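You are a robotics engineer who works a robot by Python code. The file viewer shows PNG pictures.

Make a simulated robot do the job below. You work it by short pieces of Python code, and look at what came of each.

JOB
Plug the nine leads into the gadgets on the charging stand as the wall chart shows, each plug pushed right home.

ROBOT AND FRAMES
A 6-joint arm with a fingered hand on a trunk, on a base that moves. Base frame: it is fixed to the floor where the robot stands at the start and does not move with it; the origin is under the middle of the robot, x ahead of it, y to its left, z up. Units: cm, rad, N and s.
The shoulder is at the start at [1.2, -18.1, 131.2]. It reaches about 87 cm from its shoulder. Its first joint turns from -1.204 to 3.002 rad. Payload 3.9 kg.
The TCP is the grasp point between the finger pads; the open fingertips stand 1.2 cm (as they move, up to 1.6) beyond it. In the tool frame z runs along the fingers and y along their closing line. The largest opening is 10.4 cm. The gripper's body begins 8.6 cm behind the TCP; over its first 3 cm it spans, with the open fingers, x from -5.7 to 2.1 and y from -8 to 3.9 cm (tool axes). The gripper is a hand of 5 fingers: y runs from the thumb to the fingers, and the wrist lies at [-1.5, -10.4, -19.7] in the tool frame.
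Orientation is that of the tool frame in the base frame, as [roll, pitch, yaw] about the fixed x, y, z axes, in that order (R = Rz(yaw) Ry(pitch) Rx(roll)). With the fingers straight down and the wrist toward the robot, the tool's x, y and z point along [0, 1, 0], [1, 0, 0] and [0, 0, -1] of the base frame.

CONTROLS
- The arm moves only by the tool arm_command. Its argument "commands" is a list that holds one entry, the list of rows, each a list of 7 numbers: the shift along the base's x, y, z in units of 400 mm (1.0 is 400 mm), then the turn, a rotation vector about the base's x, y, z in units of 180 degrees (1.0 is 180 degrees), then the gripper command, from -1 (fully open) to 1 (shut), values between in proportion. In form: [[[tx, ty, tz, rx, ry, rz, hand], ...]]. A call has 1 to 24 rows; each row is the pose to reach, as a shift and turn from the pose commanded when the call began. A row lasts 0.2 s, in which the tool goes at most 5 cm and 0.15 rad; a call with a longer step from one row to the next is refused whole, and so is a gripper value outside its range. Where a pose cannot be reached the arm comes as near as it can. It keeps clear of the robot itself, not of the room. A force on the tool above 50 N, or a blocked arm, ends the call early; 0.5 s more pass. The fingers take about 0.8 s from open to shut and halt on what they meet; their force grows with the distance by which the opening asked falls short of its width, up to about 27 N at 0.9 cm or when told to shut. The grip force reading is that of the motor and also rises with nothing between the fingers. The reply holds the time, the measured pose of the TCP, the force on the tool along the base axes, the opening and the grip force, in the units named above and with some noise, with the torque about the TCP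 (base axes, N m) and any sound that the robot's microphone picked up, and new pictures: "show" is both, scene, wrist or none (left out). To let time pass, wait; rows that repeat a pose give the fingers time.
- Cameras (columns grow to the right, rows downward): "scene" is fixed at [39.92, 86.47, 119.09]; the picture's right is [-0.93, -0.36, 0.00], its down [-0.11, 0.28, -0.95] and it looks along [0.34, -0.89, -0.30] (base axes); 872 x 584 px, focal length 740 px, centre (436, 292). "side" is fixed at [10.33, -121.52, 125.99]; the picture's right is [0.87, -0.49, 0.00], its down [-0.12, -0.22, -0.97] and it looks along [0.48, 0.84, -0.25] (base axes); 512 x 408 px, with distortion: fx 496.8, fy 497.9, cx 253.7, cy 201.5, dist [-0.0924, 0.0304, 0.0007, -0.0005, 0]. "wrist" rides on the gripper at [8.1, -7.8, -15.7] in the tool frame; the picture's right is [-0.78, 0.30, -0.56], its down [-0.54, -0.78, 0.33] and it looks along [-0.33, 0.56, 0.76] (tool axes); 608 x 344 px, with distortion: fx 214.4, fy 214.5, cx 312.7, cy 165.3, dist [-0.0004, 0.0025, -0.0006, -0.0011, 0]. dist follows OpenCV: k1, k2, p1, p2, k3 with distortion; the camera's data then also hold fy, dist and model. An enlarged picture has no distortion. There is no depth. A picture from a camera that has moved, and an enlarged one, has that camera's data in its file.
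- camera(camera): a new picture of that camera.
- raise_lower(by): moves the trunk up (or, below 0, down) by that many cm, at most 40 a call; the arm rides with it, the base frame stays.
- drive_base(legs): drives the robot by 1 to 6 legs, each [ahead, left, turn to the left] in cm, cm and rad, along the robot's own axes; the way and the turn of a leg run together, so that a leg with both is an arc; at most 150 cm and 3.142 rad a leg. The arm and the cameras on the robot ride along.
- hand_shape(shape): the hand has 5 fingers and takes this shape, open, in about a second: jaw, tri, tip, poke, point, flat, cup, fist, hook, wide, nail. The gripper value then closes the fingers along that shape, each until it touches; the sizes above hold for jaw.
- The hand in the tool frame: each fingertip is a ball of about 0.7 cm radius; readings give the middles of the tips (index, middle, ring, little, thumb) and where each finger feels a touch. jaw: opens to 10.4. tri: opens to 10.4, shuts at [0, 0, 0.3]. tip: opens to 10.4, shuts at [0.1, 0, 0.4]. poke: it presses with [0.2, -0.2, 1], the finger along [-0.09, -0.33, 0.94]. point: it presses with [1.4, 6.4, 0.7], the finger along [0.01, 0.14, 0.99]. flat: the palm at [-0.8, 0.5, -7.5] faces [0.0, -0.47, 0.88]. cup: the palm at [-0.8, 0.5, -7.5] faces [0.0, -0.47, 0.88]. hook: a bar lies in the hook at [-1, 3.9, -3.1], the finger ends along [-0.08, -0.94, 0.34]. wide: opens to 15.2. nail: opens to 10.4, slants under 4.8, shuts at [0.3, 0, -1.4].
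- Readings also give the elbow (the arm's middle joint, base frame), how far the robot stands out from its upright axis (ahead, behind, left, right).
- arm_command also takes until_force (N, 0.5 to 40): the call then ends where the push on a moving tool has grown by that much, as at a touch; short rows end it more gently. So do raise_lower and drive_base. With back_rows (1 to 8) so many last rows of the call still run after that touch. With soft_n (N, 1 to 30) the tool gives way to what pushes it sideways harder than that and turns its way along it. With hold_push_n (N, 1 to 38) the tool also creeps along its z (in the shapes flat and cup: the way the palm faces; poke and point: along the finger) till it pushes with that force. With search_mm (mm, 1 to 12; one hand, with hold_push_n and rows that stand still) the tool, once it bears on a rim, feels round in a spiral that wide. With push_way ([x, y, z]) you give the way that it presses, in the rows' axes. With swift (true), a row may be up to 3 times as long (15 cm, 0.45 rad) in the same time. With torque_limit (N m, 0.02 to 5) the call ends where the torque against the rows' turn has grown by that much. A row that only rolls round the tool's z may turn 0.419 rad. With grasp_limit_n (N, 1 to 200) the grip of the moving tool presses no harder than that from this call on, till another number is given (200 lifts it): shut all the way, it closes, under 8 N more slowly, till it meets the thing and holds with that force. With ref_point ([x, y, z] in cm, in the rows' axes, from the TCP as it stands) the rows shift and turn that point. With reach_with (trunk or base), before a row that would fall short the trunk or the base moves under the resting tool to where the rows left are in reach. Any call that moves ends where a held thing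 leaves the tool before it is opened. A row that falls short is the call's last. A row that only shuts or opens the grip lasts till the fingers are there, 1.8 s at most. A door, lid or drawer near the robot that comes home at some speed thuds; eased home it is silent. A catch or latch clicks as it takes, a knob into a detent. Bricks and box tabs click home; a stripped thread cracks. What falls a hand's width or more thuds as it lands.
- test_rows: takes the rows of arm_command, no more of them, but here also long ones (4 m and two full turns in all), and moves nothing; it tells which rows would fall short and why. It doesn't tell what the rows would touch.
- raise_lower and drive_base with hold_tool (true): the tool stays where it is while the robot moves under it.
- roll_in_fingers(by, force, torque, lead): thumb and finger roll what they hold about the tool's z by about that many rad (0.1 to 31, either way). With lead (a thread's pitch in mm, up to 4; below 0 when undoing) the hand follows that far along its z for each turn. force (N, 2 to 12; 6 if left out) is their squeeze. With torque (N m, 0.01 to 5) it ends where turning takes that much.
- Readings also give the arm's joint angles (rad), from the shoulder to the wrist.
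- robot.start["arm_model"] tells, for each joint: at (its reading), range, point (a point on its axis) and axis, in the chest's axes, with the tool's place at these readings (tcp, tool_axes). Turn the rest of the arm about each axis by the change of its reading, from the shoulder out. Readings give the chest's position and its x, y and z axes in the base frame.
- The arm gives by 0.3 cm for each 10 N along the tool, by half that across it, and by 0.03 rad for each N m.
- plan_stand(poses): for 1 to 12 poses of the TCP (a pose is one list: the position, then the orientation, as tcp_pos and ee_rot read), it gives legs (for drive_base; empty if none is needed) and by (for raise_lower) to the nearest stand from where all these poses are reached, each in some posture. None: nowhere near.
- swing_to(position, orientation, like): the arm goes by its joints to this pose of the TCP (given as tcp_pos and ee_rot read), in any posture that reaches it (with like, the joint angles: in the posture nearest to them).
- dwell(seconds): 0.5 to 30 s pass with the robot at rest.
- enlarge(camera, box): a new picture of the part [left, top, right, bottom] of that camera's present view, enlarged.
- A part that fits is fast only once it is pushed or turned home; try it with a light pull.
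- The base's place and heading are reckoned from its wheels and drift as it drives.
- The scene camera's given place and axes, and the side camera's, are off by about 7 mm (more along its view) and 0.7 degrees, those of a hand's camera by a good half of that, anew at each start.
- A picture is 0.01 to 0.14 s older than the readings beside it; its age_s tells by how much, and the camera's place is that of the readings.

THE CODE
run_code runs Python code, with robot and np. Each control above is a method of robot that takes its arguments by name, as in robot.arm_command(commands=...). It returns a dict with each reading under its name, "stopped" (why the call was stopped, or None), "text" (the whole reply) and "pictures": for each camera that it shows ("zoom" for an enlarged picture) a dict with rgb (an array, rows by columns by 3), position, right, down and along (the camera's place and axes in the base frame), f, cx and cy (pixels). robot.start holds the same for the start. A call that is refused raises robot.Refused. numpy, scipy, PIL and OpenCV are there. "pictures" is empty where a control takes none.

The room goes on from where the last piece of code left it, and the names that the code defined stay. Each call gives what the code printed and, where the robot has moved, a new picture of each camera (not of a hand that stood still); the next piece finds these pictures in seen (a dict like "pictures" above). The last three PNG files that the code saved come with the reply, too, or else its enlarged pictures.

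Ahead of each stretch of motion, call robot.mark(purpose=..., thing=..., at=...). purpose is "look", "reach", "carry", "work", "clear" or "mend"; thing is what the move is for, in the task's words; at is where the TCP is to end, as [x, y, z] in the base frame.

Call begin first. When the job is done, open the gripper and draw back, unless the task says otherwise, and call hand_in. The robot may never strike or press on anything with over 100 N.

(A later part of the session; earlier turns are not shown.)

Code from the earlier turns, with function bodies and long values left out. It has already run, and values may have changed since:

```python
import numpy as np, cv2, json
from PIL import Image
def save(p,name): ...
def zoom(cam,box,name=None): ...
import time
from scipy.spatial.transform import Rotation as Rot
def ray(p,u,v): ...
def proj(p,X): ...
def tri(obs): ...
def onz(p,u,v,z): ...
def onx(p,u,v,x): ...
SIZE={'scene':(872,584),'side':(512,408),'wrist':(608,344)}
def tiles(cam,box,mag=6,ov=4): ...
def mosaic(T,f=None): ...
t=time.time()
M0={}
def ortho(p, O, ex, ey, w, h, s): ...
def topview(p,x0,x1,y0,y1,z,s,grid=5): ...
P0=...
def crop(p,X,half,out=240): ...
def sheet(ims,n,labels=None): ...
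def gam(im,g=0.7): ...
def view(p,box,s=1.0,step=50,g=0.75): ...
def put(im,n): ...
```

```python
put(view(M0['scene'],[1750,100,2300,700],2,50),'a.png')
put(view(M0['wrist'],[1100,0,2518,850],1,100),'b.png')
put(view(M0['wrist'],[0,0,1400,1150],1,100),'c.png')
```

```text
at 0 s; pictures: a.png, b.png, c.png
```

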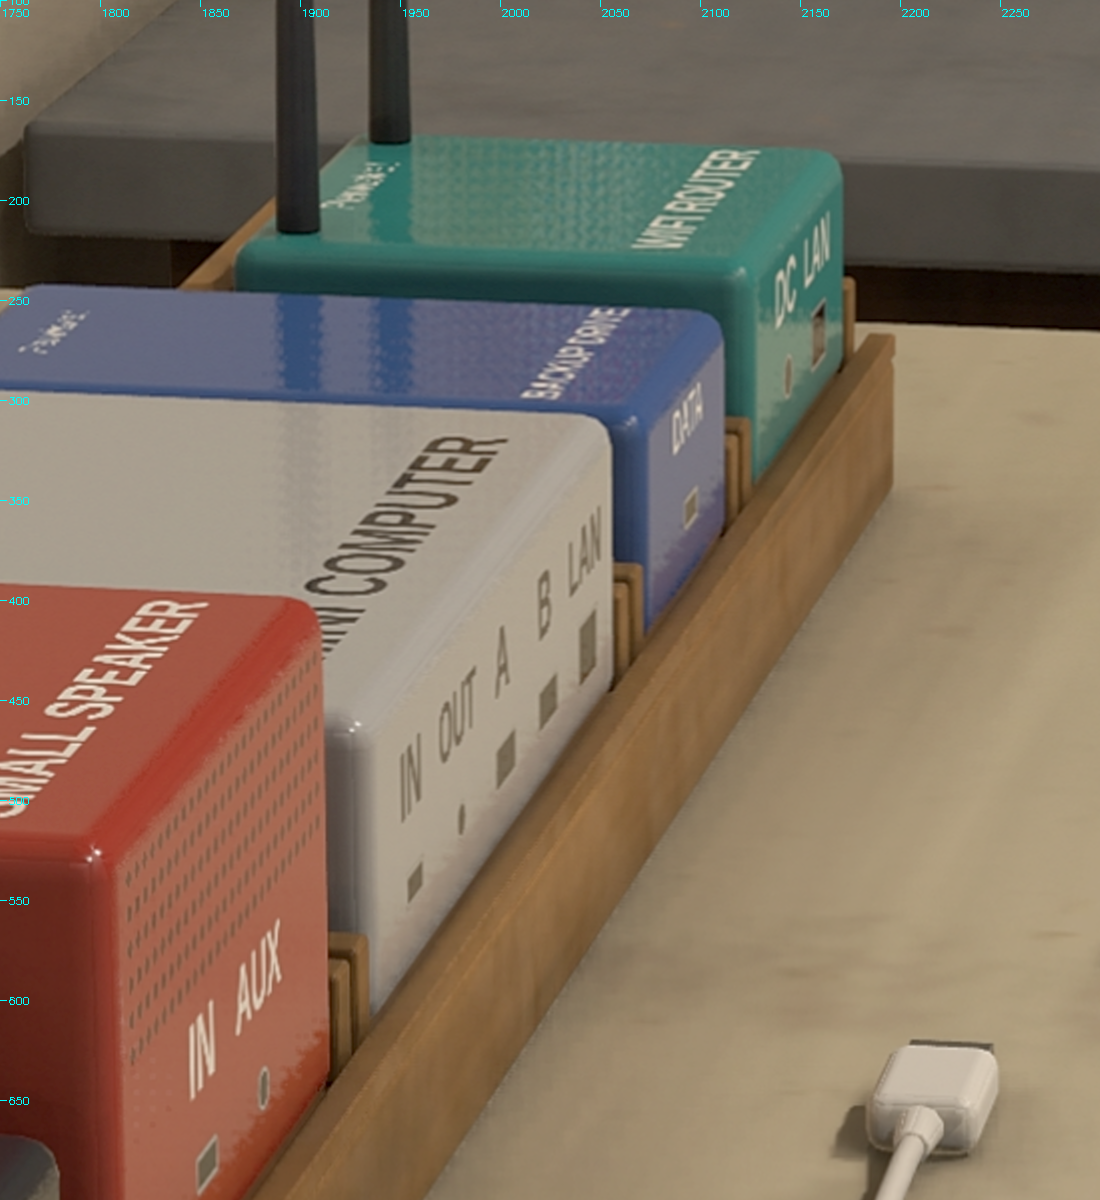

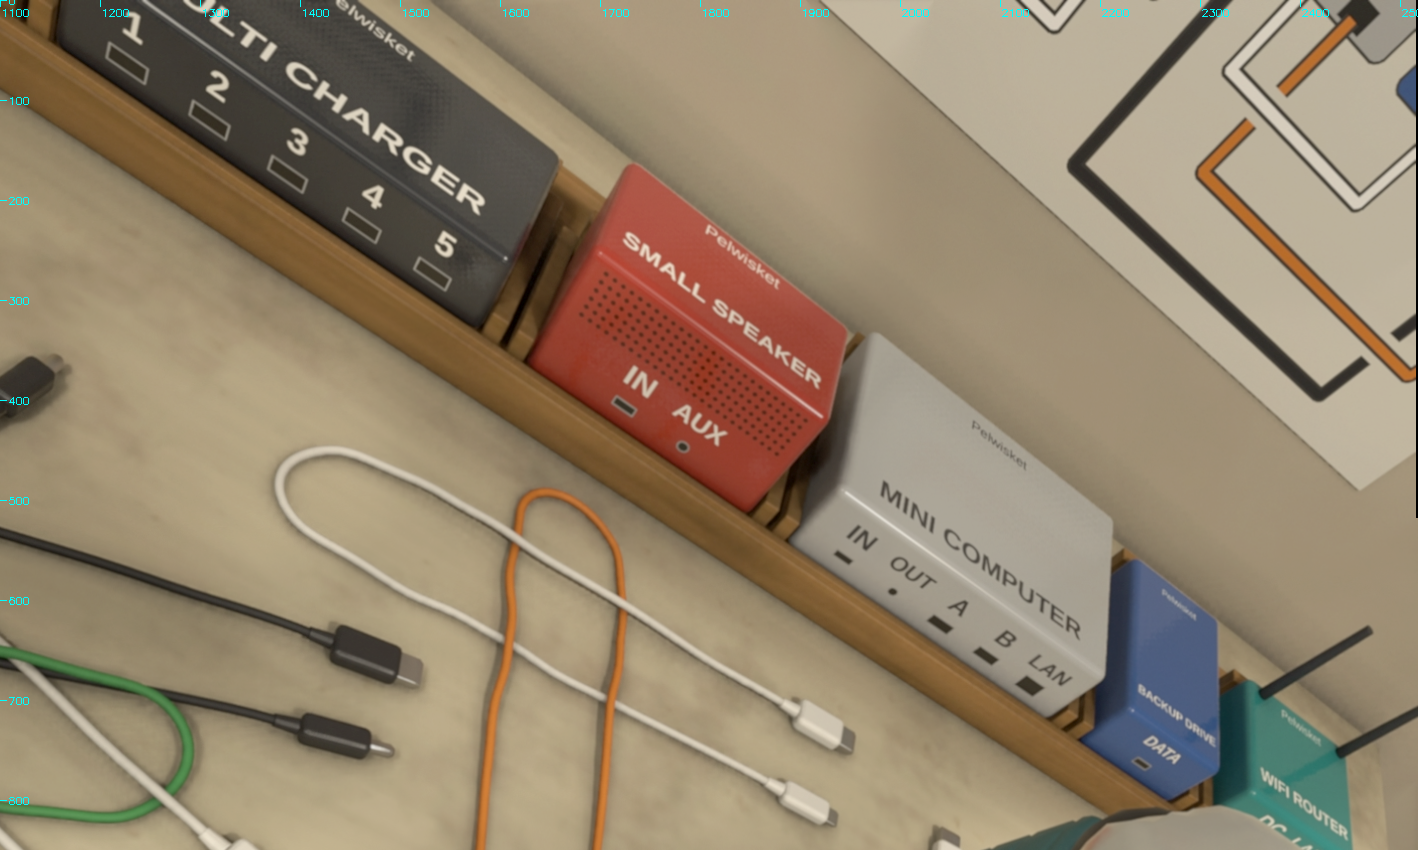

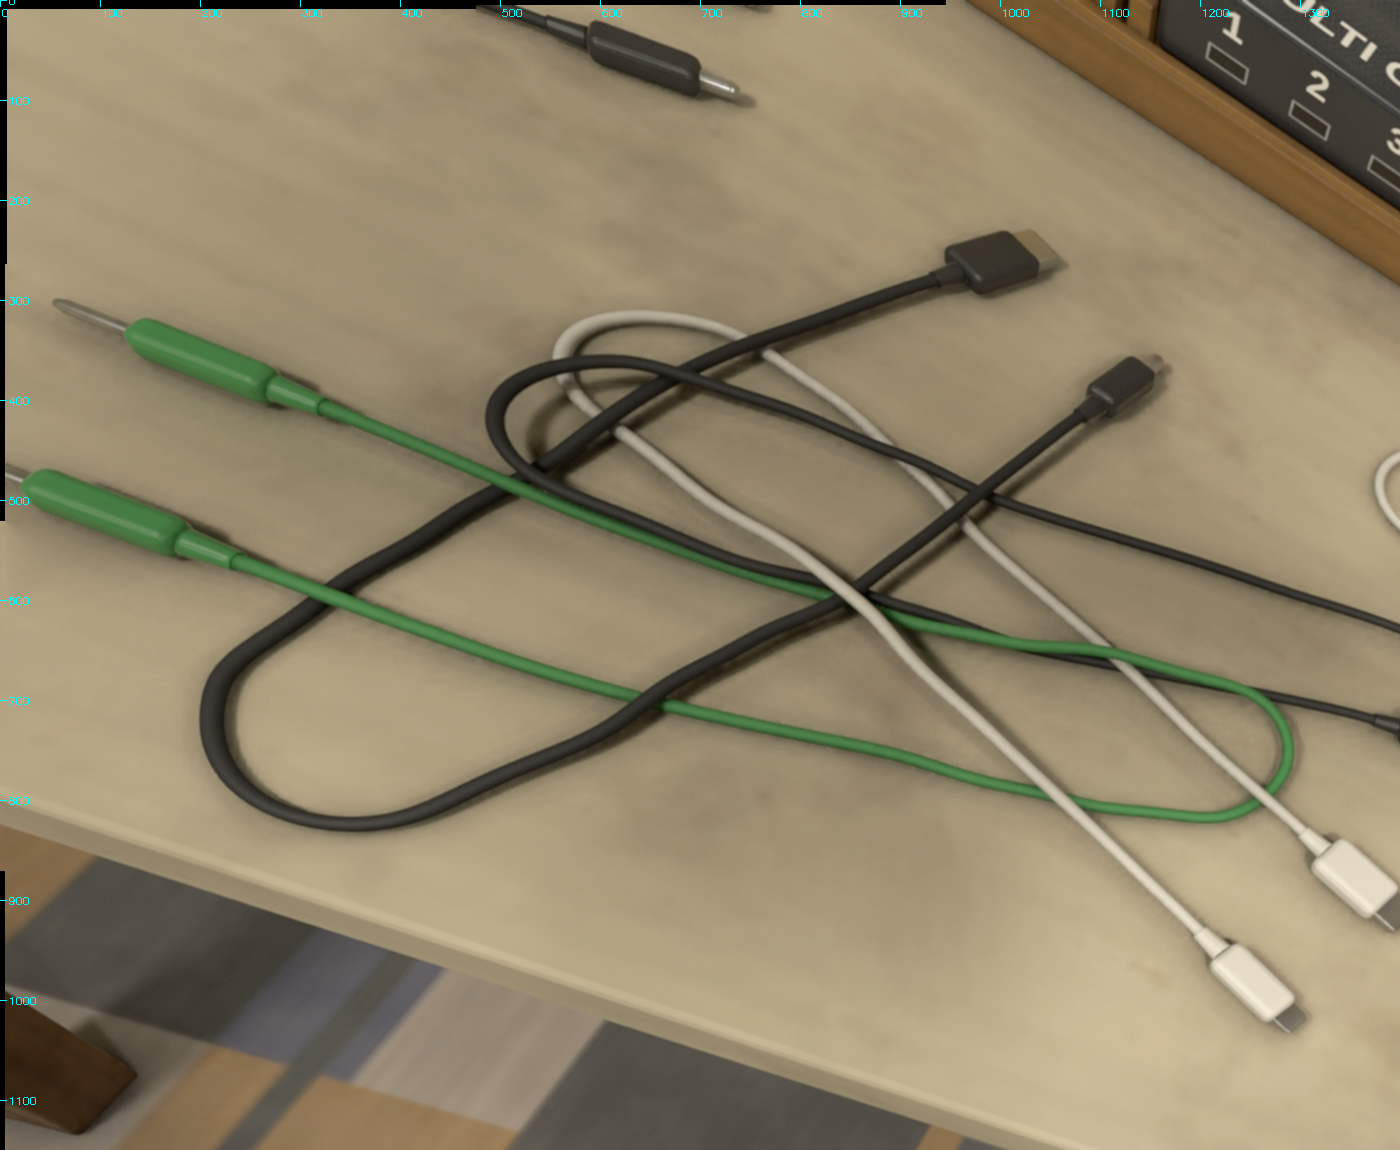

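```python
SN=['bank','mist','light','c1','c2','c3','c4','c5','spIN','AUX','cIN','OUT','A','B','LAN','DATA','rDC','rLAN']
OB={'scene':{},'side':{},'wrist':{}}
for n,uv in zip(SN,[(1100,1705),(1318.5,1408),(1486,1181),(1609,1016),(1650,959),(1689,906),(1726,856),(1761,809),(1853.5,682),(1881.75,644),(1957.5,541),(1980.75,510),(2003,480),(2024,451),(2044,423.5),(2095,354),(2144,288),(2159.5,266.5)]): OB['scene'][n]=np.array(uv,float)
for n,uv in zip(SN[:13],[(161,145),(285,188.5),(417,235.5),(541,279),(592,297.5),(644,316),(698,335.5),(753,355),(930,418),(993.5,440),(1196,512.5),(1269.5,538),(1345.5,565)]): OB['side'][n]=np.array(uv)/1.4+[450,100]
for n,uv in zip(SN[13:],[(304,312.5),(386,341.5),(627,427),(917,530),(1026,569)]): OB['side'][n]=np.array(uv)/1.4+[1250,300]
for n,uv in zip(SN[3:16],[(127,63),(209,120),(287,174),(362,225),(432,273),(623.5,406),(682.5,447),(843.5,557),(892.5,591.5),(940,624),(986,655.5),(1029.5,686),(1141.5,764)]): OB['wrist'][n]=np.array(uv)+[1100.,0]
for n in SN:
    print(n,*tri([(M0[k],*OB[k][n]) for k in M0 if n in OB[k]]), *tri([(M0[k],*OB[k][n]) for k in ('scene','side')]))
AM=robot.start['arm_model']
q0=np.array(AM['at']); PT=np.array(AM['point']); AX=np.array(AM['axis']); QR=np.array(AM['range'])
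JI=[0,1,3,4,5,6]
for i in JI: AX[i]/=np.linalg.norm(AX[i])
TCP0=np.array(AM['tcp']); TA0=np.array(AM['tool_axes']).T
def fk(q,full=False):
    R=np.eye(3); t=np.zeros(3); pts=[]; axs=[]
    for i in JI:
        pts.append(R@PT[i]+t); axs.append(R@AX[i])
        Ri=Rot.from_rotvec(AX[i]*(q[i]-q0[i])).as_matrix()
        t=t+R@(PT[i]-Ri@PT[i]); R=R@Ri
    if full: return R@TCP0+t,R@TA0,np.array(pts),np.array(axs)
    return R@TCP0+t,R@TA0
print(fk(q0,True))
z=np.zeros(7); print(fk(z,True))
# distances between successive axes
def lined(i,j):
    n=np.cross(AX[i],AX[j]); return abs((PT[j]-PT[i])@n)/np.linalg.norm(n), np.degrees(np.arccos(AX[i]@AX[j]))
for a,b in zip(JI[:-1],JI[1:]): print(a,b,lined(a,b))
```

```text
bank [75.02 36.58 84.29] [0.98, 0.98] [75.02 36.58 84.29] [0.98, 0.98]
mist [76.59 27.23 84.32] [0.87, 0.87] [76.59 27.23 84.32] [0.87, 0.87]
light [78.14 18.13 84.31] [0.77, 0.77] [78.14 18.13 84.31] [0.77, 0.77]
c1 [79.1  10.4  84.02] [0.22, 1.18, 0.97] [79.44 10.18 84.34] [0.69, 0.69]
c2 [79.63  7.32 84.  ] [0.16, 1.15, 0.99] [79.97  7.11 84.34] [0.65, 0.65]
c3 [80.14  4.25 83.99] [0.12, 1.11, 1.0] [80.48  4.06 84.35] [0.61, 0.61]
c4 [80.67  1.15 83.99] [0.08, 1.07, 0.99] [81.    0.99 84.34] [0.57, 0.57]
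c5 [81.18 -1.9  83.99] [0.05, 1.03, 0.99] [81.5  -2.05 84.36] [0.54, 0.54]
spIN [ 82.71 -11.11  83.98] [0.1, 0.93, 1.03] [ 83.04 -11.17  84.38] [0.42, 0.42]
AUX [ 83.22 -14.21  83.98] [0.14, 0.92, 1.05] [ 83.55 -14.22  84.39] [0.39, 0.39]
cIN [ 84.75 -23.41  83.99] [0.26, 0.8, 1.04] [ 85.09 -23.32  84.4 ] [0.28, 0.28]
OUT [ 85.26 -26.49  83.99] [0.3, 0.79, 1.07] [ 85.61 -26.38  84.4 ] [0.26, 0.26]
A [ 85.77 -29.58  83.99] [0.34, 0.76, 1.07] [ 86.13 -29.45  84.41] [0.23, 0.23]
B [ 86.28 -32.66  84.01] [0.39, 0.73, 1.08] [ 86.64 -32.49  84.42] [0.19, 0.19]
LAN [ 86.79 -35.74  84.01] [0.44, 0.71, 1.11] [ 87.17 -35.55  84.43] [0.16, 0.16]
DATA [ 88.16 -44.18  84.02] [0.58, 0.64, 1.17] [ 88.59 -43.9   84.44] [0.06, 0.06]
rDC [ 90.1  -52.85  84.45] [0.04, 0.04] [ 90.1  -52.85  84.45] [0.04, 0.04]
rLAN [ 90.63 -55.94  84.45] [0.08, 0.08] [ 90.63 -55.94  84.45] [0.08, 0.08]
(array([ 41.69, -18.48, -24.01]), array([[-0.  ,  1.  ,  0.01],
       [ 1.  ,  0.  , -0.  ],
       [-0.  ,  0.01, -1.  ]]), array([[  3.92, -10.79,   0.14],
       [  3.92, -17.76,   0.16],
       [ 21.98, -37.83,  19.53],
       [ 25.63, -34.16,  10.8 ],
       [ 31.12, -19.89,  -4.34],
       [ 34.45, -19.91,  -8.71]]), array([[ 0.  , -1.  ,  0.  ],
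       [-0.8 ,  0.  ,  0.6 ],
       [ 0.36,  0.8 ,  0.49],
       [ 0.09,  0.49, -0.87],
       [ 0.58,  0.68,  0.44],
       [ 0.61, -0.  , -0.79]]))
(array([  0.44, -22.68, -85.28]), array([[ 0. ,  0.8, -0.6],
       [ 1. , -0. , -0. ],
       [-0. , -0.6, -0.8]]), array([[  3.92, -10.79,   0.14],
       [  3.92, -17.76,   0.16],
       [  6.92, -17.85, -32.93],
       [  3.94, -17.88, -42.63],
       [  3.95, -24.12, -63.23],
       [  3.96, -24.13, -68.72]]), array([[ 0., -1.,  0.],
       [-1.,  0., -0.],
       [-0., -1.,  0.],
       [ 0., -0., -1.],
       [-0., -1.,  0.],
       [ 0., -0., -1.]]))
0 1 (np.float64(0.00038856432969207246), np.float64(90.00175558393286))
1 3 (np.float64(33.09469592342746), np.float64(89.99824728031875))
3 4 (np.float64(2.985395775034612), np.float64(90.00213829691361))
4 5 (np.float64(0.0033108441191618543), np.float64(90.00180834864666))
5 6 (np.float64(0.003268324736529421), np.float64(90.00025382928396))
at 0 s; pictures: none, as the robot has not moved
```

```python
def rotm(a,th):
    K=np.array([[0,-a[2],a[1]],[a[2],0,-a[0]],[-a[1],a[0],0]]); return np.eye(3)+np.sin(th)*K+(1-np.cos(th))*K@K
U_,_,V_=np.linalg.svd(TA0); TA0=U_@V_
KK={i:np.array([[0,-AX[i][2],AX[i][1]],[AX[i][2],0,-AX[i][0]],[-AX[i][1],AX[i][0],0]]) for i in JI}
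def fkb(Q):
    Q=np.atleast_2d(Q); n=len(Q); R=np.tile(np.eye(3),(n,1,1)); t=np.zeros((n,3)); pts=[]; axs=[]
    for i in JI:
        pts.append(R@PT[i]+t); axs.append(R@AX[i])
        th=(Q[:,i]-q0[i])[:,None,None]; Ri=np.eye(3)+np.sin(th)*KK[i]+(1-np.cos(th))*(KK[i]@KK[i])
        t=t+np.einsum('nij,nj->ni',R,PT[i]-Ri@PT[i]); R=R@Ri
    return R@TCP0+t,R@TA0,np.stack(pts,1),np.stack(axs,1)
def ikb(P,Rm,Q,it=40,clip=False):
    Q=np.array(np.atleast_2d(Q),float)
    for _ in range(it):
        p,R,pts,axs=fkb(Q)
        e=np.concatenate([(P-p)/30,Rot.from_matrix(Rm@R.transpose(0,2,1)).as_rotvec()],1)
        if np.abs(e).max()<1e-6: break
        J=np.concatenate([np.cross(axs,p[:,None]-pts)/30,axs],2).transpose(0,2,1)
        d=np.linalg.solve(J.transpose(0,2,1)@J+1e-4*np.eye(6),np.einsum('nji,nj->ni',J,e)[...,None])[...,0]
        m=np.abs(d).max(1,keepdims=True); d*=np.minimum(1,0.5/np.maximum(m,1e-9))
        Q[:,JI]+=d
        if clip: Q=np.clip(Q,QR[:,0],QR[:,1])
    p,R,pts,axs=fkb(Q)
    e=np.concatenate([(P-p)/30,Rot.from_matrix(Rm@R.transpose(0,2,1)).as_rotvec()],1)
    return Q,np.linalg.norm(e,axis=1)
rng=np.random.default_rng(0)
SEEDS=QR[:,0]+rng.random((60,7))*(QR[:,1]-QR[:,0])
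def allik(P,Rm,lim=True):
    Q,e=ikb(np.array(P,float),Rm,SEEDS); Q=Q[e<1e-3]
    mid=QR.mean(1); Q=(Q-mid+np.pi)%(2*np.pi)-np.pi+mid
    out=[]
    for q in Q:
        if lim and (np.any(q<QR[:,0]-1e-6) or np.any(q>QR[:,1]+1e-6)): continue
        if not any(np.abs(q-o).max()<0.02 for o in out): out.append(q)
    return sorted(out,key=lambda q:(round(q[1],1),q[5]))
def Rtool(psi,tilt=0,roll=0):
    # psi heading of the plug (deg), tilt: fingers lean forward (deg), roll about the heading
    h=np.array([np.cos(np.radians(psi)),np.sin(np.radians(psi)),0]); z=np.array([0,0,-1.]); y=np.cross(z,h)
    t=np.radians(tilt); x2=h*np.cos(t)-z*np.sin(t); z2=z*np.cos(t)+h*np.sin(t)
    return rotm(h,np.radians(roll))@np.stack([x2,y,z2],1)
for P in ([45,-10,-35],[50,-25,-30]):
  print(P)
  for psi in range(-180,180,30):
    print(psi,[str(np.round(q[JI],2)) for q in allik(P,Rtool(psi,15))])
```

```text
[45, -10, -35]
-180 []
-150 []
-120 []
-90 []
-60 []
-30 []
0 []
30 []
60 []
90 ['[ 0.08 -0.4   2.17 -0.12 -1.59 -0.06]', '[ 0.08  0.24  2.11 -2.73  1.49 -2.87]']
120 ['[ 0.18 -0.12  2.11  0.4  -1.8  -0.25]', '[ 0.19  0.32  1.87 -2.34  1.51  2.91]']
150 ['[ 0.33  0.    1.93  0.75 -1.98 -0.55]', '[ 0.35  0.27  1.6  -2.18  1.74  2.39]']
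[50, -25, -30]
-180 []
-150 []
-120 []
-90 []
-60 []
-30 []
0 ['[ 0.38 -0.27  1.76 -0.94 -1.78  1.34]']
30 ['[ 0.29 -0.18  1.99 -0.6  -1.67  0.89]']
60 ['[ 0.23  0.08  2.12 -0.05 -1.68  0.6 ]', '[ 0.23  0.66  2.03 -2.67  1.54 -2.29]', '[-0.88  2.45  2.17  0.15 -0.67  2.89]']
90 ['[ 0.22  0.4   2.11  0.57 -1.59  0.37]', '[ 0.24  0.77  1.82 -2.22  1.3  -2.86]', '[-0.86  2.44  1.79 -1.24 -0.14 -2.44]']
120 ['[ 0.34  0.54  1.94  1.03 -1.62 -0.07]', '[ 0.37  0.69  1.54 -1.94  1.45  2.75]', '[-0.89  2.43  1.95  1.26  0.28  0.86]']
150 ['[ 0.54  0.47  1.66  1.21 -1.9  -0.56]', '[ 0.58  0.56  1.25 -1.94  1.79  2.19]', '[-1.05  2.49  1.56  0.5   0.76  1.22]']
at 0 s; pictures: none, as the robot has not moved
```

```python
SEEDS=QR[:,0]+rng.random((24,7))*(QR[:,1]-QR[:,0])
def ikmany(Ps,Rs,seeds,it=35):
    n=len(Ps); m=len(seeds)
    Q,e=ikb(np.repeat(Ps,m,0),np.repeat(Rs,m,0),np.tile(seeds,(n,1)),it)
    mid=QR.mean(1); Q=(Q-mid+np.pi)%(2*np.pi)-np.pi+mid
    mar=np.minimum(Q-QR[:,0],QR[:,1]-Q)[:,JI].min(1)
    mar[e>1e-3]=-9
    return Q.reshape(n,m,7),mar.reshape(n,m)
t=time.time()
psis=list(range(-180,180,20))
print('psi'.ljust(16),' '.join('%4d'%p for p in psis))
for z in(-50,-40,-30):
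  for x in(25,35,45,55):
    for y in(-50,-35,-20,-5,10):
        Q,mar=ikmany(np.tile([x,y,z],(len(psis),1)).astype(float),np.array([Rtool(p,15) for p in psis]),SEEDS)
        print(str((x,y,z)).ljust(16),' '.join('   .' if m<0 else '%4.1f'%m for m in mar.max(1)))
print(time.time()-t)
```

```text
psi              -180 -160 -140 -120 -100  -80  -60  -40  -20    0   20   40   60   80  100  120  140  160
(25, -50, -50)    0.2  0.1  0.0    .    .  0.0  0.1  0.3  0.5  0.4  0.2    .    .    .  0.3  0.6  0.8  0.5
(25, -35, -50)    0.4  0.2    .    .    .    .    .  0.2  0.4  0.5  0.4  0.3  0.2  0.2  0.2  0.4  0.6  0.7
(25, -20, -50)    0.4  0.1    .    .    .    .    .  0.1  0.1  0.2  0.2  0.0  0.2  0.2  0.2  0.5  0.7  0.7
(25, -5, -50)     0.2    .    .    .    .    .    .    .    .    .    .    .    .    .  0.1  0.4  0.5  0.5
(25, 10, -50)       .    .    .    .    .    .    .    .    .    .    .    .    .    .    .    .    .    .
(35, -50, -50)      .    .  0.1  0.0    .    .  0.1  0.3  0.5  0.7  0.7  0.6  0.5  0.7  0.9  0.9  0.5  0.3
(35, -35, -50)    0.2  0.1    .    .    .    .    .  0.2  0.4  0.5  0.6  0.5  0.5  0.5  0.6  0.9  0.8  0.5
(35, -20, -50)    0.2  0.0    .    .    .    .  0.0  0.0  0.2  0.2  0.3  0.1  0.2  0.4  0.4  0.5  0.8  0.5
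(35, -5, -50)     0.2  0.0    .    .    .    .    .    .    .    .    .    .  0.0    .  0.0  0.4  0.5  0.4
(35, 10, -50)     0.1  0.0    .    .    .    .    .    .    .    .    .    .    .    .    .    .  0.1  0.1
(45, -50, -50)      .    .    .    .    .    .  0.3  0.4  0.6  0.8  0.9  1.0  1.0  1.1  1.0  0.7    .    .
(45, -35, -50)    0.2    .    .    .  0.0  0.0  0.1  0.2  0.4  0.5  0.5  0.7  0.7  0.8  0.9  0.9  0.6  0.4
(45, -20, -50)    0.3  0.1  0.0    .    .    .  0.0  0.1  0.2  0.3  0.2  0.2  0.3  0.4  0.6  0.7  0.7  0.4
(45, -5, -50)     0.3  0.2  0.1  0.1  0.0    .    .    .    .    .    .    .  0.0    .  0.0  0.4  0.5  0.5
(45, 10, -50)     0.2  0.2    .    .    .    .    .    .    .    .    .    .    .    .    .    .  0.1  0.2
(55, -50, -50)      .    .    .    .    .    .    .    .  0.6  0.7  0.8  0.9  1.0  0.8    .    .    .    .
(55, -35, -50)      .    .    .    .    .    .    .  0.4  0.4  0.4  0.5  0.6  0.7  0.8  0.8  0.7    .    .
(55, -20, -50)      .    .    .    .    .    .    .  0.2  0.3  0.3  0.3  0.2  0.3  0.4  0.5  0.7  0.6  0.5
(55, -5, -50)       .    .    .    .    .    .    .    .  0.0    .  0.0  0.1  0.0  0.0  0.1  0.4  0.5  0.4
(55, 10, -50)       .    .    .    .    .    .    .    .    .    .    .    .    .  0.0    .  0.1  0.2  0.1
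(25, -50, -40)    0.4  0.1    .    .    .    .  0.2  0.4    .    .    .    .    .    .    .    .    .  0.6
(25, -35, -40)    0.5  0.2  0.0    .    .    .    .    .  0.2  0.1  0.1    .    .    .    .    .    .    .
(25, -20, -40)    0.3    .    .    .    .    .    .    .    .    .    .    .    .    .  0.0  0.0  0.4  0.5
(25, -5, -40)       .    .    .    .    .    .    .    .    .    .    .    .    .    .    .  0.1  0.3  0.3
(25, 10, -40)       .    .    .    .    .    .    .    .    .    .    .    .    .    .    .    .    .    .
(35, -50, -40)    0.0    .    .    .    .    .    .  0.1  0.2  0.5    .    .    .    .    .  0.8  0.6  0.2
(35, -35, -40)    0.1    .    .    .    .    .    .    .  0.1  0.3  0.3  0.2  0.3    .    .  0.6  0.8  0.5
(35, -20, -40)    0.1    .    .    .    .    .    .    .  0.0  0.1  0.1    .  0.1  0.2  0.2  0.2  0.6  0.4
(35, -5, -40)       .    .    .    .    .    .    .    .    .    .    .    .    .    .    .  0.1  0.4  0.2
(35, 10, -40)     0.0    .    .    .    .    .    .    .    .    .    .    .    .    .    .    .    .  0.0
(45, -50, -40)      .    .    .    .    .    .    .  0.1  0.3  0.5  0.7  0.7  0.8  0.9  1.0  0.6  0.3    .
(45, -35, -40)    0.0    .    .    .    .    .    .  0.0  0.2  0.4  0.5  0.5  0.5  0.5  0.6  0.8  0.5  0.2
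(45, -20, -40)    0.1    .    .    .    .    .    .  0.0  0.1  0.2  0.2  0.1  0.2  0.4  0.4  0.5  0.5  0.3
(45, -5, -40)     0.1    .    .    .    .    .    .    .    .    .    .    .  0.1    .    .  0.2  0.4  0.3
(45, 10, -40)     0.1  0.1  0.0    .    .    .    .    .    .    .    .    .    .    .    .    .  0.1  0.1
(55, -50, -40)      .    .    .    .    .    .    .  0.4  0.5  0.6  0.7  0.9  1.0  0.9  0.8    .    .    .
(55, -35, -40)      .    .    .    .    .    .  0.1  0.2  0.3  0.4  0.5  0.6  0.8  0.8  0.7  0.7  0.5    .
(55, -20, -40)    0.2    .    .    .    .  0.0    .  0.1  0.1  0.3  0.2  0.2  0.3  0.4  0.5  0.5  0.5  0.3
(55, -5, -40)     0.3    .    .    .    .    .    .    .    .    .    .  0.0  0.0    .  0.1  0.3  0.5  0.4
(55, 10, -40)     0.0    .    .    .    .    .    .    .    .    .    .    .    .    .    .    .  0.2  0.2
(25, -50, -30)      .  0.3  0.4  0.4  0.4  0.3    .    .    .    .    .    .    .    .    .    .    .    .
(25, -35, -30)      .  0.6  0.2  0.4  0.2  0.1    .    .    .    .    .    .    .    .    .    .    .    .
(25, -20, -30)    0.4  0.3  0.0    .    .    .    .    .    .    .    .    .    .    .    .    .    .    .
(25, -5, -30)       .    .    .    .    .    .    .    .    .    .    .    .    .    .    .    .  0.1  0.0
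(25, 10, -30)       .    .    .    .    .    .    .    .    .    .    .    .    .    .    .    .    .    .
(35, -50, -30)    0.1  0.0  0.0  0.1  0.1  0.2  0.3  0.4  0.6    .    .    .    .    .    .    .  0.6  0.2
(35, -35, -30)    0.3  0.2  0.2  0.1    .    .    .    .    .    .  0.1    .    .    .    .    .    .  0.6
(35, -20, -30)    0.2    .    .    .    .    .    .    .    .    .    .    .    .  0.1  0.2  0.1  0.4  0.3
(35, -5, -30)       .    .    .    .    .    .    .    .    .    .    .    .    .    .  0.0    .  0.2  0.0
(35, 10, -30)       .    .    .    .    .    .    .    .    .    .    .    .    .    .    .    .    .    .
(45, -50, -30)      .    .    .    .    .    .  0.0  0.1  0.1  0.3  0.5    .    .    .  0.9  0.6  0.2  0.0
(45, -35, -30)    0.0    .    .    .    .    .    .    .    .  0.1  0.2  0.3  0.5  0.4  0.4  0.6  0.4  0.1
(45, -20, -30)      .    .    .    .    .    .    .    .    .  0.1  0.0    .  0.2  0.4  0.2  0.3  0.4  0.1
(45, -5, -30)       .    .    .    .    .    .    .    .    .    .    .    .    .    .    .  0.0  0.2  0.1
(45, 10, -30)       .    .    .    .    .    .    .    .    .    .    .    .    .    .    .    .  0.0  0.1
(55, -50, -30)      .    .    .    .    .    .  0.1  0.1  0.2  0.3  0.5  0.7  0.8  0.8  0.6  0.4    .    .
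(55, -35, -30)      .    .    .    .    .    .    .    .  0.1  0.2  0.3  0.4  0.5  0.6  0.6  0.5  0.3  0.1
(55, -20, -30)      .    .    .    .    .    .    .    .  0.1  0.1  0.2  0.1  0.3  0.4  0.3  0.3  0.3  0.1
(55, -5, -30)     0.1    .    .    .    .    .    .    .    .    .    .    .  0.1    .  0.0  0.2  0.3  0.2
(55, 10, -30)     0.2    .    .    .    .    .    .    .    .    .    .    .    .    .    .    .  0.1  0.2
12.368216753005981
at 0 s; pictures: none, as the robot has not moved
```

```python
robot.mark(purpose='reach',thing='first lead plug (hand takes the nail pinch)',at=[38.8,-19.0,106.6])
r=robot.hand_shape(shape='nail'); print(r['text'])
LAST=r
a=zoom('scene',[640,0,872,180]); b=zoom('side',[30,30,200,185]); 
put(gam(a['rgb']),'a.png'); put(gam(cv2.resize(b['rgb'],None,fx=1.6,fy=1.6,interpolation=cv2.INTER_CUBIC)),'b.png')
```

```text
clock: 0.9
tcp_pos: [38.74, -18.97, 106.52]
ee_rot: [-3.138, -0.002, 1.572]
ft_force: [0.7, -0.3, 0.5]
moment: [-0.01, 0.01, -0.03]
gripper_width: 10.32
finger_force: 0.1
shape: nail
fingertips: [[0.14, 5.8, 0.32], [-0.89, -0.37, -4.15], [-2.49, -0.83, -4.94], [-3.59, -0.9, -5.43], [-0.02, -5.87, 0.18]]
joint angles: [-0.641, 2.489, 0.0, 2.512, 0.253, -0.733, 2.318]
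elbow: [19.47, -38.03, 150.17]
trunk travel left (down, up): [-41.4, 4.4]
robot x, y, heading: [0.12, -0.16, -0.004]
stands out: [45.5, 28.4, 28.4, 46.3]
chest position: [-2.71, -0.25, 131.14]
chest axes: [[1.0, 0.0, -0.0065], [0.0, 1.0, 0.0028], [0.0065, -0.0028, 1.0]]
at 1 s; pictures: scene, wrist, side, a.png, b.png
```

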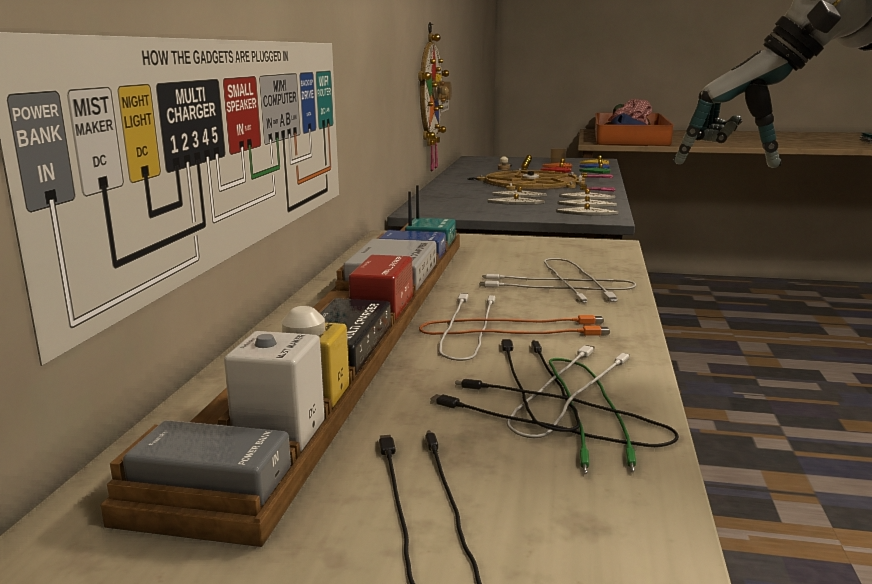

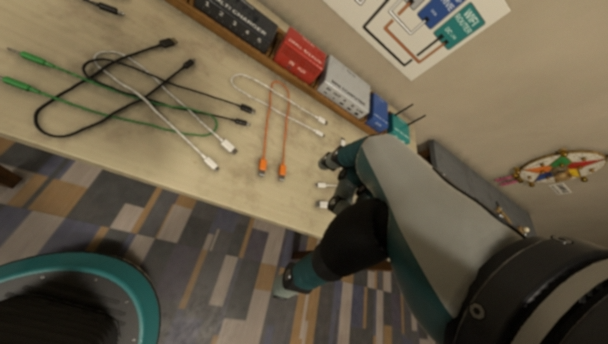

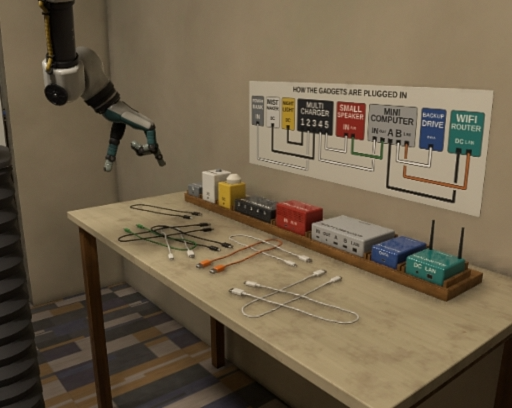

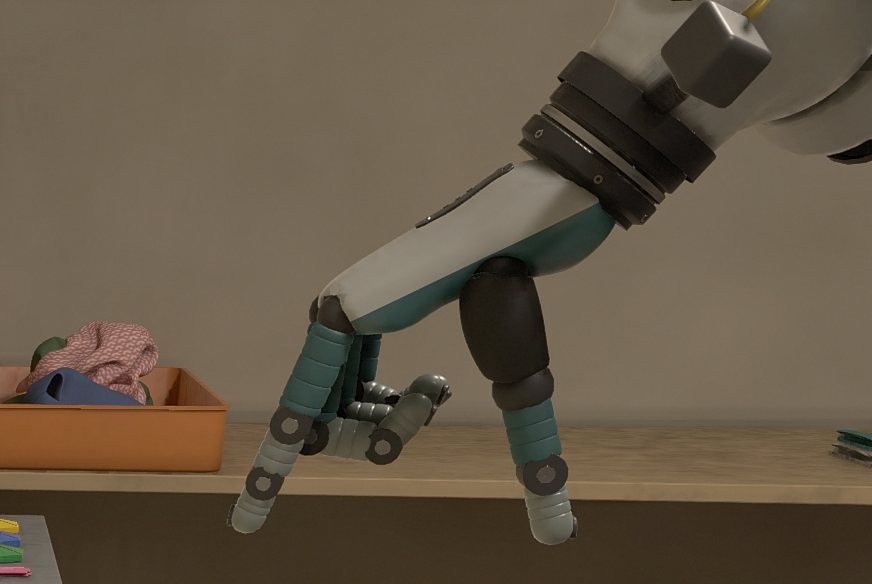

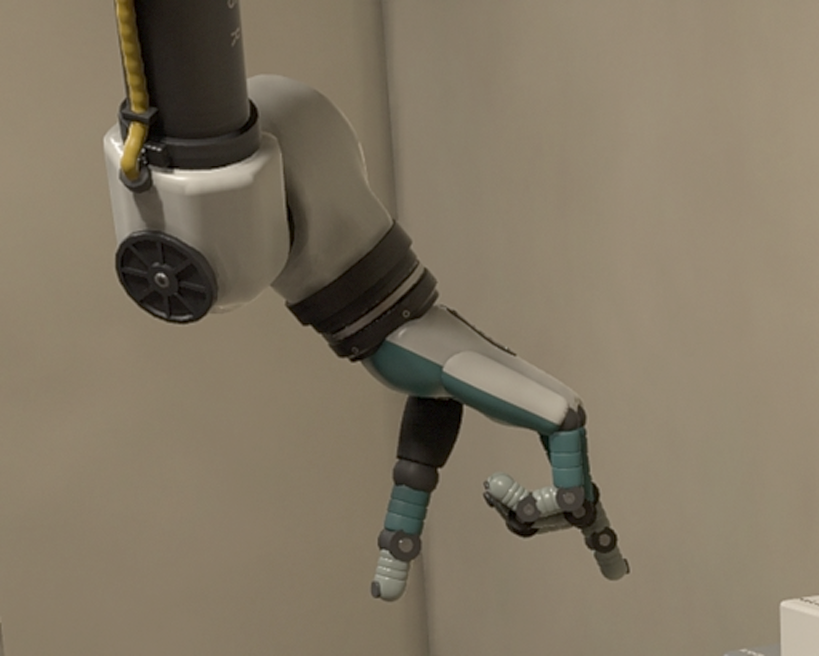

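```python
from scipy.optimize import least_squares
def uncrop(p,X,half,uv,out=240):
    u,v=proj(p,X); d=(np.array(X)-p['position'])@p['along']; r=half*p['f']/d; s=out/(2*r)
    return np.array([u+(uv[0]-out/2)/s,v+(uv[1]-out/2)/s])
tips={'scene':dict(g1=(122,170),g2=(118,168),k2B=(42,124),w3B=(34,123),w3A=(54,120),w4A=(119,141),w4B=(122,139),o1=(175,118),o2=(168,116)),
'side':dict(g1=(131,97),g2=(135,92),k2B=(233,98),w3A=(188,110),w3B=(190,103),w4A=(85,100),w4B=(95,109),o1=(115,133),o2=(110,131)),
'wrist':dict(g1=(15,129),k2B=(153,124),w3A=(97,126),w4A=(26,156),w4B=(41,164),o1=(117,230),o2=(104,218))}
for k in tips:
    for n,uv in tips[k].items(): OB[k]['t_'+n]=uncrop(M0[k],[*P0[n],81],3.2,uv)
OB['wrist']['antL']=np.array([2470.,631]); OB['side']['antL']=np.array([1056,94])/1.4+[1250,300]
def camR(p):
    R=np.stack([p['right'],p['down'],p['along']],1); U,_,V=np.linalg.svd(R); return U@V
def setcam(p,R,t):
    q=dict(p); q['position']=t; q['right'],q['down'],q['along']=R.T; return q
def corr(p,d):
    R=camR(p); return setcam(p,R@Rot.from_rotvec(d[3:]).as_matrix(),np.array(p['position'])+R@d[:3])
names=sorted({n for k in OB for n in OB[k]})
X0=np.array([tri([(M0[k],*OB[k][n]) for k in M0 if n in OB[k]])[0] for n in names])
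ks=['scene','side','wrist']
SIG={'scene':[.5,.5,.8,.008,.008,.008],'side':[.5,.5,.8,.008,.008,.008],'wrist':[.3,.3,.4,.005,.005,.005]}
def res(x,pr=False):
    r=[]; X=x[18:].reshape(-1,3)
    for i,k in enumerate(ks):
        d=x[6*i:6*i+6]; c=corr(M0[k],d); r.append(d/SIG[k])
        for n,uv in OB[k].items():
            e=proj(c,X[names.index(n)])-uv; r.append(e/(0.6 if n in SN else 2.5))
            if pr and np.abs(e).max()>1: print(k,n,e)
    zs=X[[names.index(n) for n in SN],2]; r.append((zs-zs.mean())/0.02)
    zt=X[[names.index(n) for n in names if n[:2]=='t_'],2]; r.append((zt-zt.mean())/0.15)
    return np.concatenate(r)
s=least_squares(res,np.r_[np.zeros(18),X0.ravel()],x_scale='jac'); res(s.x,True)
CD={k:s.x[6*i:6*i+6] for i,k in enumerate(ks)}
for k in ks: print(k,CD[k][:3],np.degrees(CD[k][3:]))
XP=dict(zip(names,s.x[18:].reshape(-1,3)))
A=np.array([XP[n] for n in SN]); v=np.linalg.svd(A-A.mean(0))[2][0]; v*=np.sign(v[1]); u=np.array([v[1],-v[0],0])
print('heading',np.degrees(np.arctan2(u[1],u[0])))
for n in SN+[n for n in names if n not in SN]: print(n,XP[n],round((XP[n]-XP['c3'])@u,3),round((XP[n]-XP['c3'])@v,3))
```

```text
scene t_g1 [1.63 0.56]
scene t_w3B [-0.58 -1.35]
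scene t_w3A [-1.3   0.52]
scene t_w4A [1.39 2.47]
scene t_w4B [0.88 1.82]
scene t_o1 [-2.74 -3.83]
scene t_o2 [-2.04 -0.56]
side t_w3A [-1.42 -0.77]
side t_w4A [ 0.76 -1.78]
side t_w4B [ 0.07 -1.52]
side t_o1 [-0.44  4.11]
wrist t_g1 [ 1.14 -2.01]
wrist t_w3A [1.93 1.66]
wrist t_w4A [ 1.99 -0.77]
wrist t_w4B [ 2.   -0.74]
wrist t_o1 [-4.17  2.28]
wrist t_o2 [-1.96  2.98]
scene [ 0.17 -0.5  -0.33] [-0.56  0.39  0.46]
side [-0.3   0.27 -0.36] [-0.41 -0.47 -0.09]
wrist [-0.03 -0.13  0.3 ] [ 0.14  0.12 -0.16]
heading 9.448815242312792
bank [73.81 36.79 83.59] 0.007 32.975
mist [75.37 27.43 83.6 ] 0.005 23.49
light [76.89 18.35 83.58] 0.019 14.286
c1 [78.19 10.38 83.59] -0.009 6.206
c2 [78.71  7.32 83.59] 0.0 3.1
c3 [79.22  4.26 83.59] 0.0 0.0
c4 [79.73  1.18 83.59] 0.004 -3.118
c5 [80.23 -1.85 83.59] -0.006 -6.192
spIN [ 81.76 -10.99  83.59] 0.002 -15.459
AUX [ 82.27 -14.07  83.59] -0.002 -18.577
cIN [ 83.79 -23.2   83.59] 0.004 -27.835
OUT [ 84.3  -26.26  83.59] 0.002 -30.939
A [ 84.81 -29.33  83.59] 0.003 -34.047
B [ 85.32 -32.39  83.59] 0.004 -37.154
LAN [ 85.84 -35.45  83.59] 0.008 -40.259
DATA [ 87.23 -43.84  83.59] 0.003 -48.763
rDC [ 88.72 -52.79  83.59] 0.005 -57.835
rLAN [ 89.23 -55.89  83.59] 0.005 -60.976
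antL [ 96.27 -49.48  93.28] 8.002 -55.808
t_g1 [48.47 21.4  79.94] -27.521 21.957
t_g2 [44.11 19.56 80.01] -32.118 20.862
t_k2B [67.52  5.76 80.01] -11.289 3.402
t_o1 [ 51.78 -18.91  80.09] -30.87 -18.353
t_o2 [ 53.36 -23.47  80.17] -30.061 -23.106
t_w3A [ 77.23 -35.56  79.98] -8.5 -38.954
t_w3B [ 78.13 -40.28  79.95] -8.387 -43.759
t_w4A [ 53.06 -33.73  80.03] -32.038 -33.183
t_w4B [ 57.55 -31.79  79.98] -27.288 -31.999
at 1 s; pictures: none, as the robot has not moved
```

```python
PSI0=np.degrees(np.arctan2(u[1],u[0])); UU=u/np.linalg.norm(u); VV=np.array([-UU[1],UU[0],0]); ZZ=np.array([0,0,1.])
ORG=XP['c3'].copy(); ORG[2]=0
def S2W(a): a=np.array(a,float); return ORG+a[...,0:1]*UU+a[...,1:2]*VV+a[...,2:3]*ZZ
def W2S(X): X=np.array(X,float)-ORG; return np.stack([X@UU,X@VV,X[...,2]],-1)
C0={k:corr(M0[k],CD[k]) for k in M0}
ims=[gam(ortho(C0[k],S2W([0,40,94]),-VV,-ZZ,108,16,14)) for k in C0]
put(np.vstack(ims),'a.png')
def ptop(p,X,psi,z,half=3,s=60):
    h=np.array([np.cos(np.radians(psi)),np.sin(np.radians(psi)),0]); l=np.array([-h[1],h[0],0])
    O=np.array([X[0],X[1],z])-h*half+l*half*0.6
    im=np.ascontiguousarray(gam(ortho(p,O,h,-l,2*half,1.2*half,s)))
    for i in np.arange(0,2*half,0.5):
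        for j in np.arange(0.3,1.2*half,0.5): cv2.circle(im,(int(i*s),int(j*s)),1,(255,0,0),-1)
    return im
L=[('w1A',(53.6,-9.9),-100),('w1B',(48.8,-9.2),-105),('k3A',(64.5,-8.7),-72),('k3B',(60.7,-9.2),-65),('o1',(54,-17.8),-165),('g1',(49,18.8),103),('w4A',(53.7,-35.3),113),('w4B',(58.3,-33),118)]
put(sheet([ptop(C0['wrist'],X,ps,80.0) for n,X,ps in L],4,[l[0] for l in L]),'b.png')
```

```text
at 1 s; pictures: a.png, b.png
```

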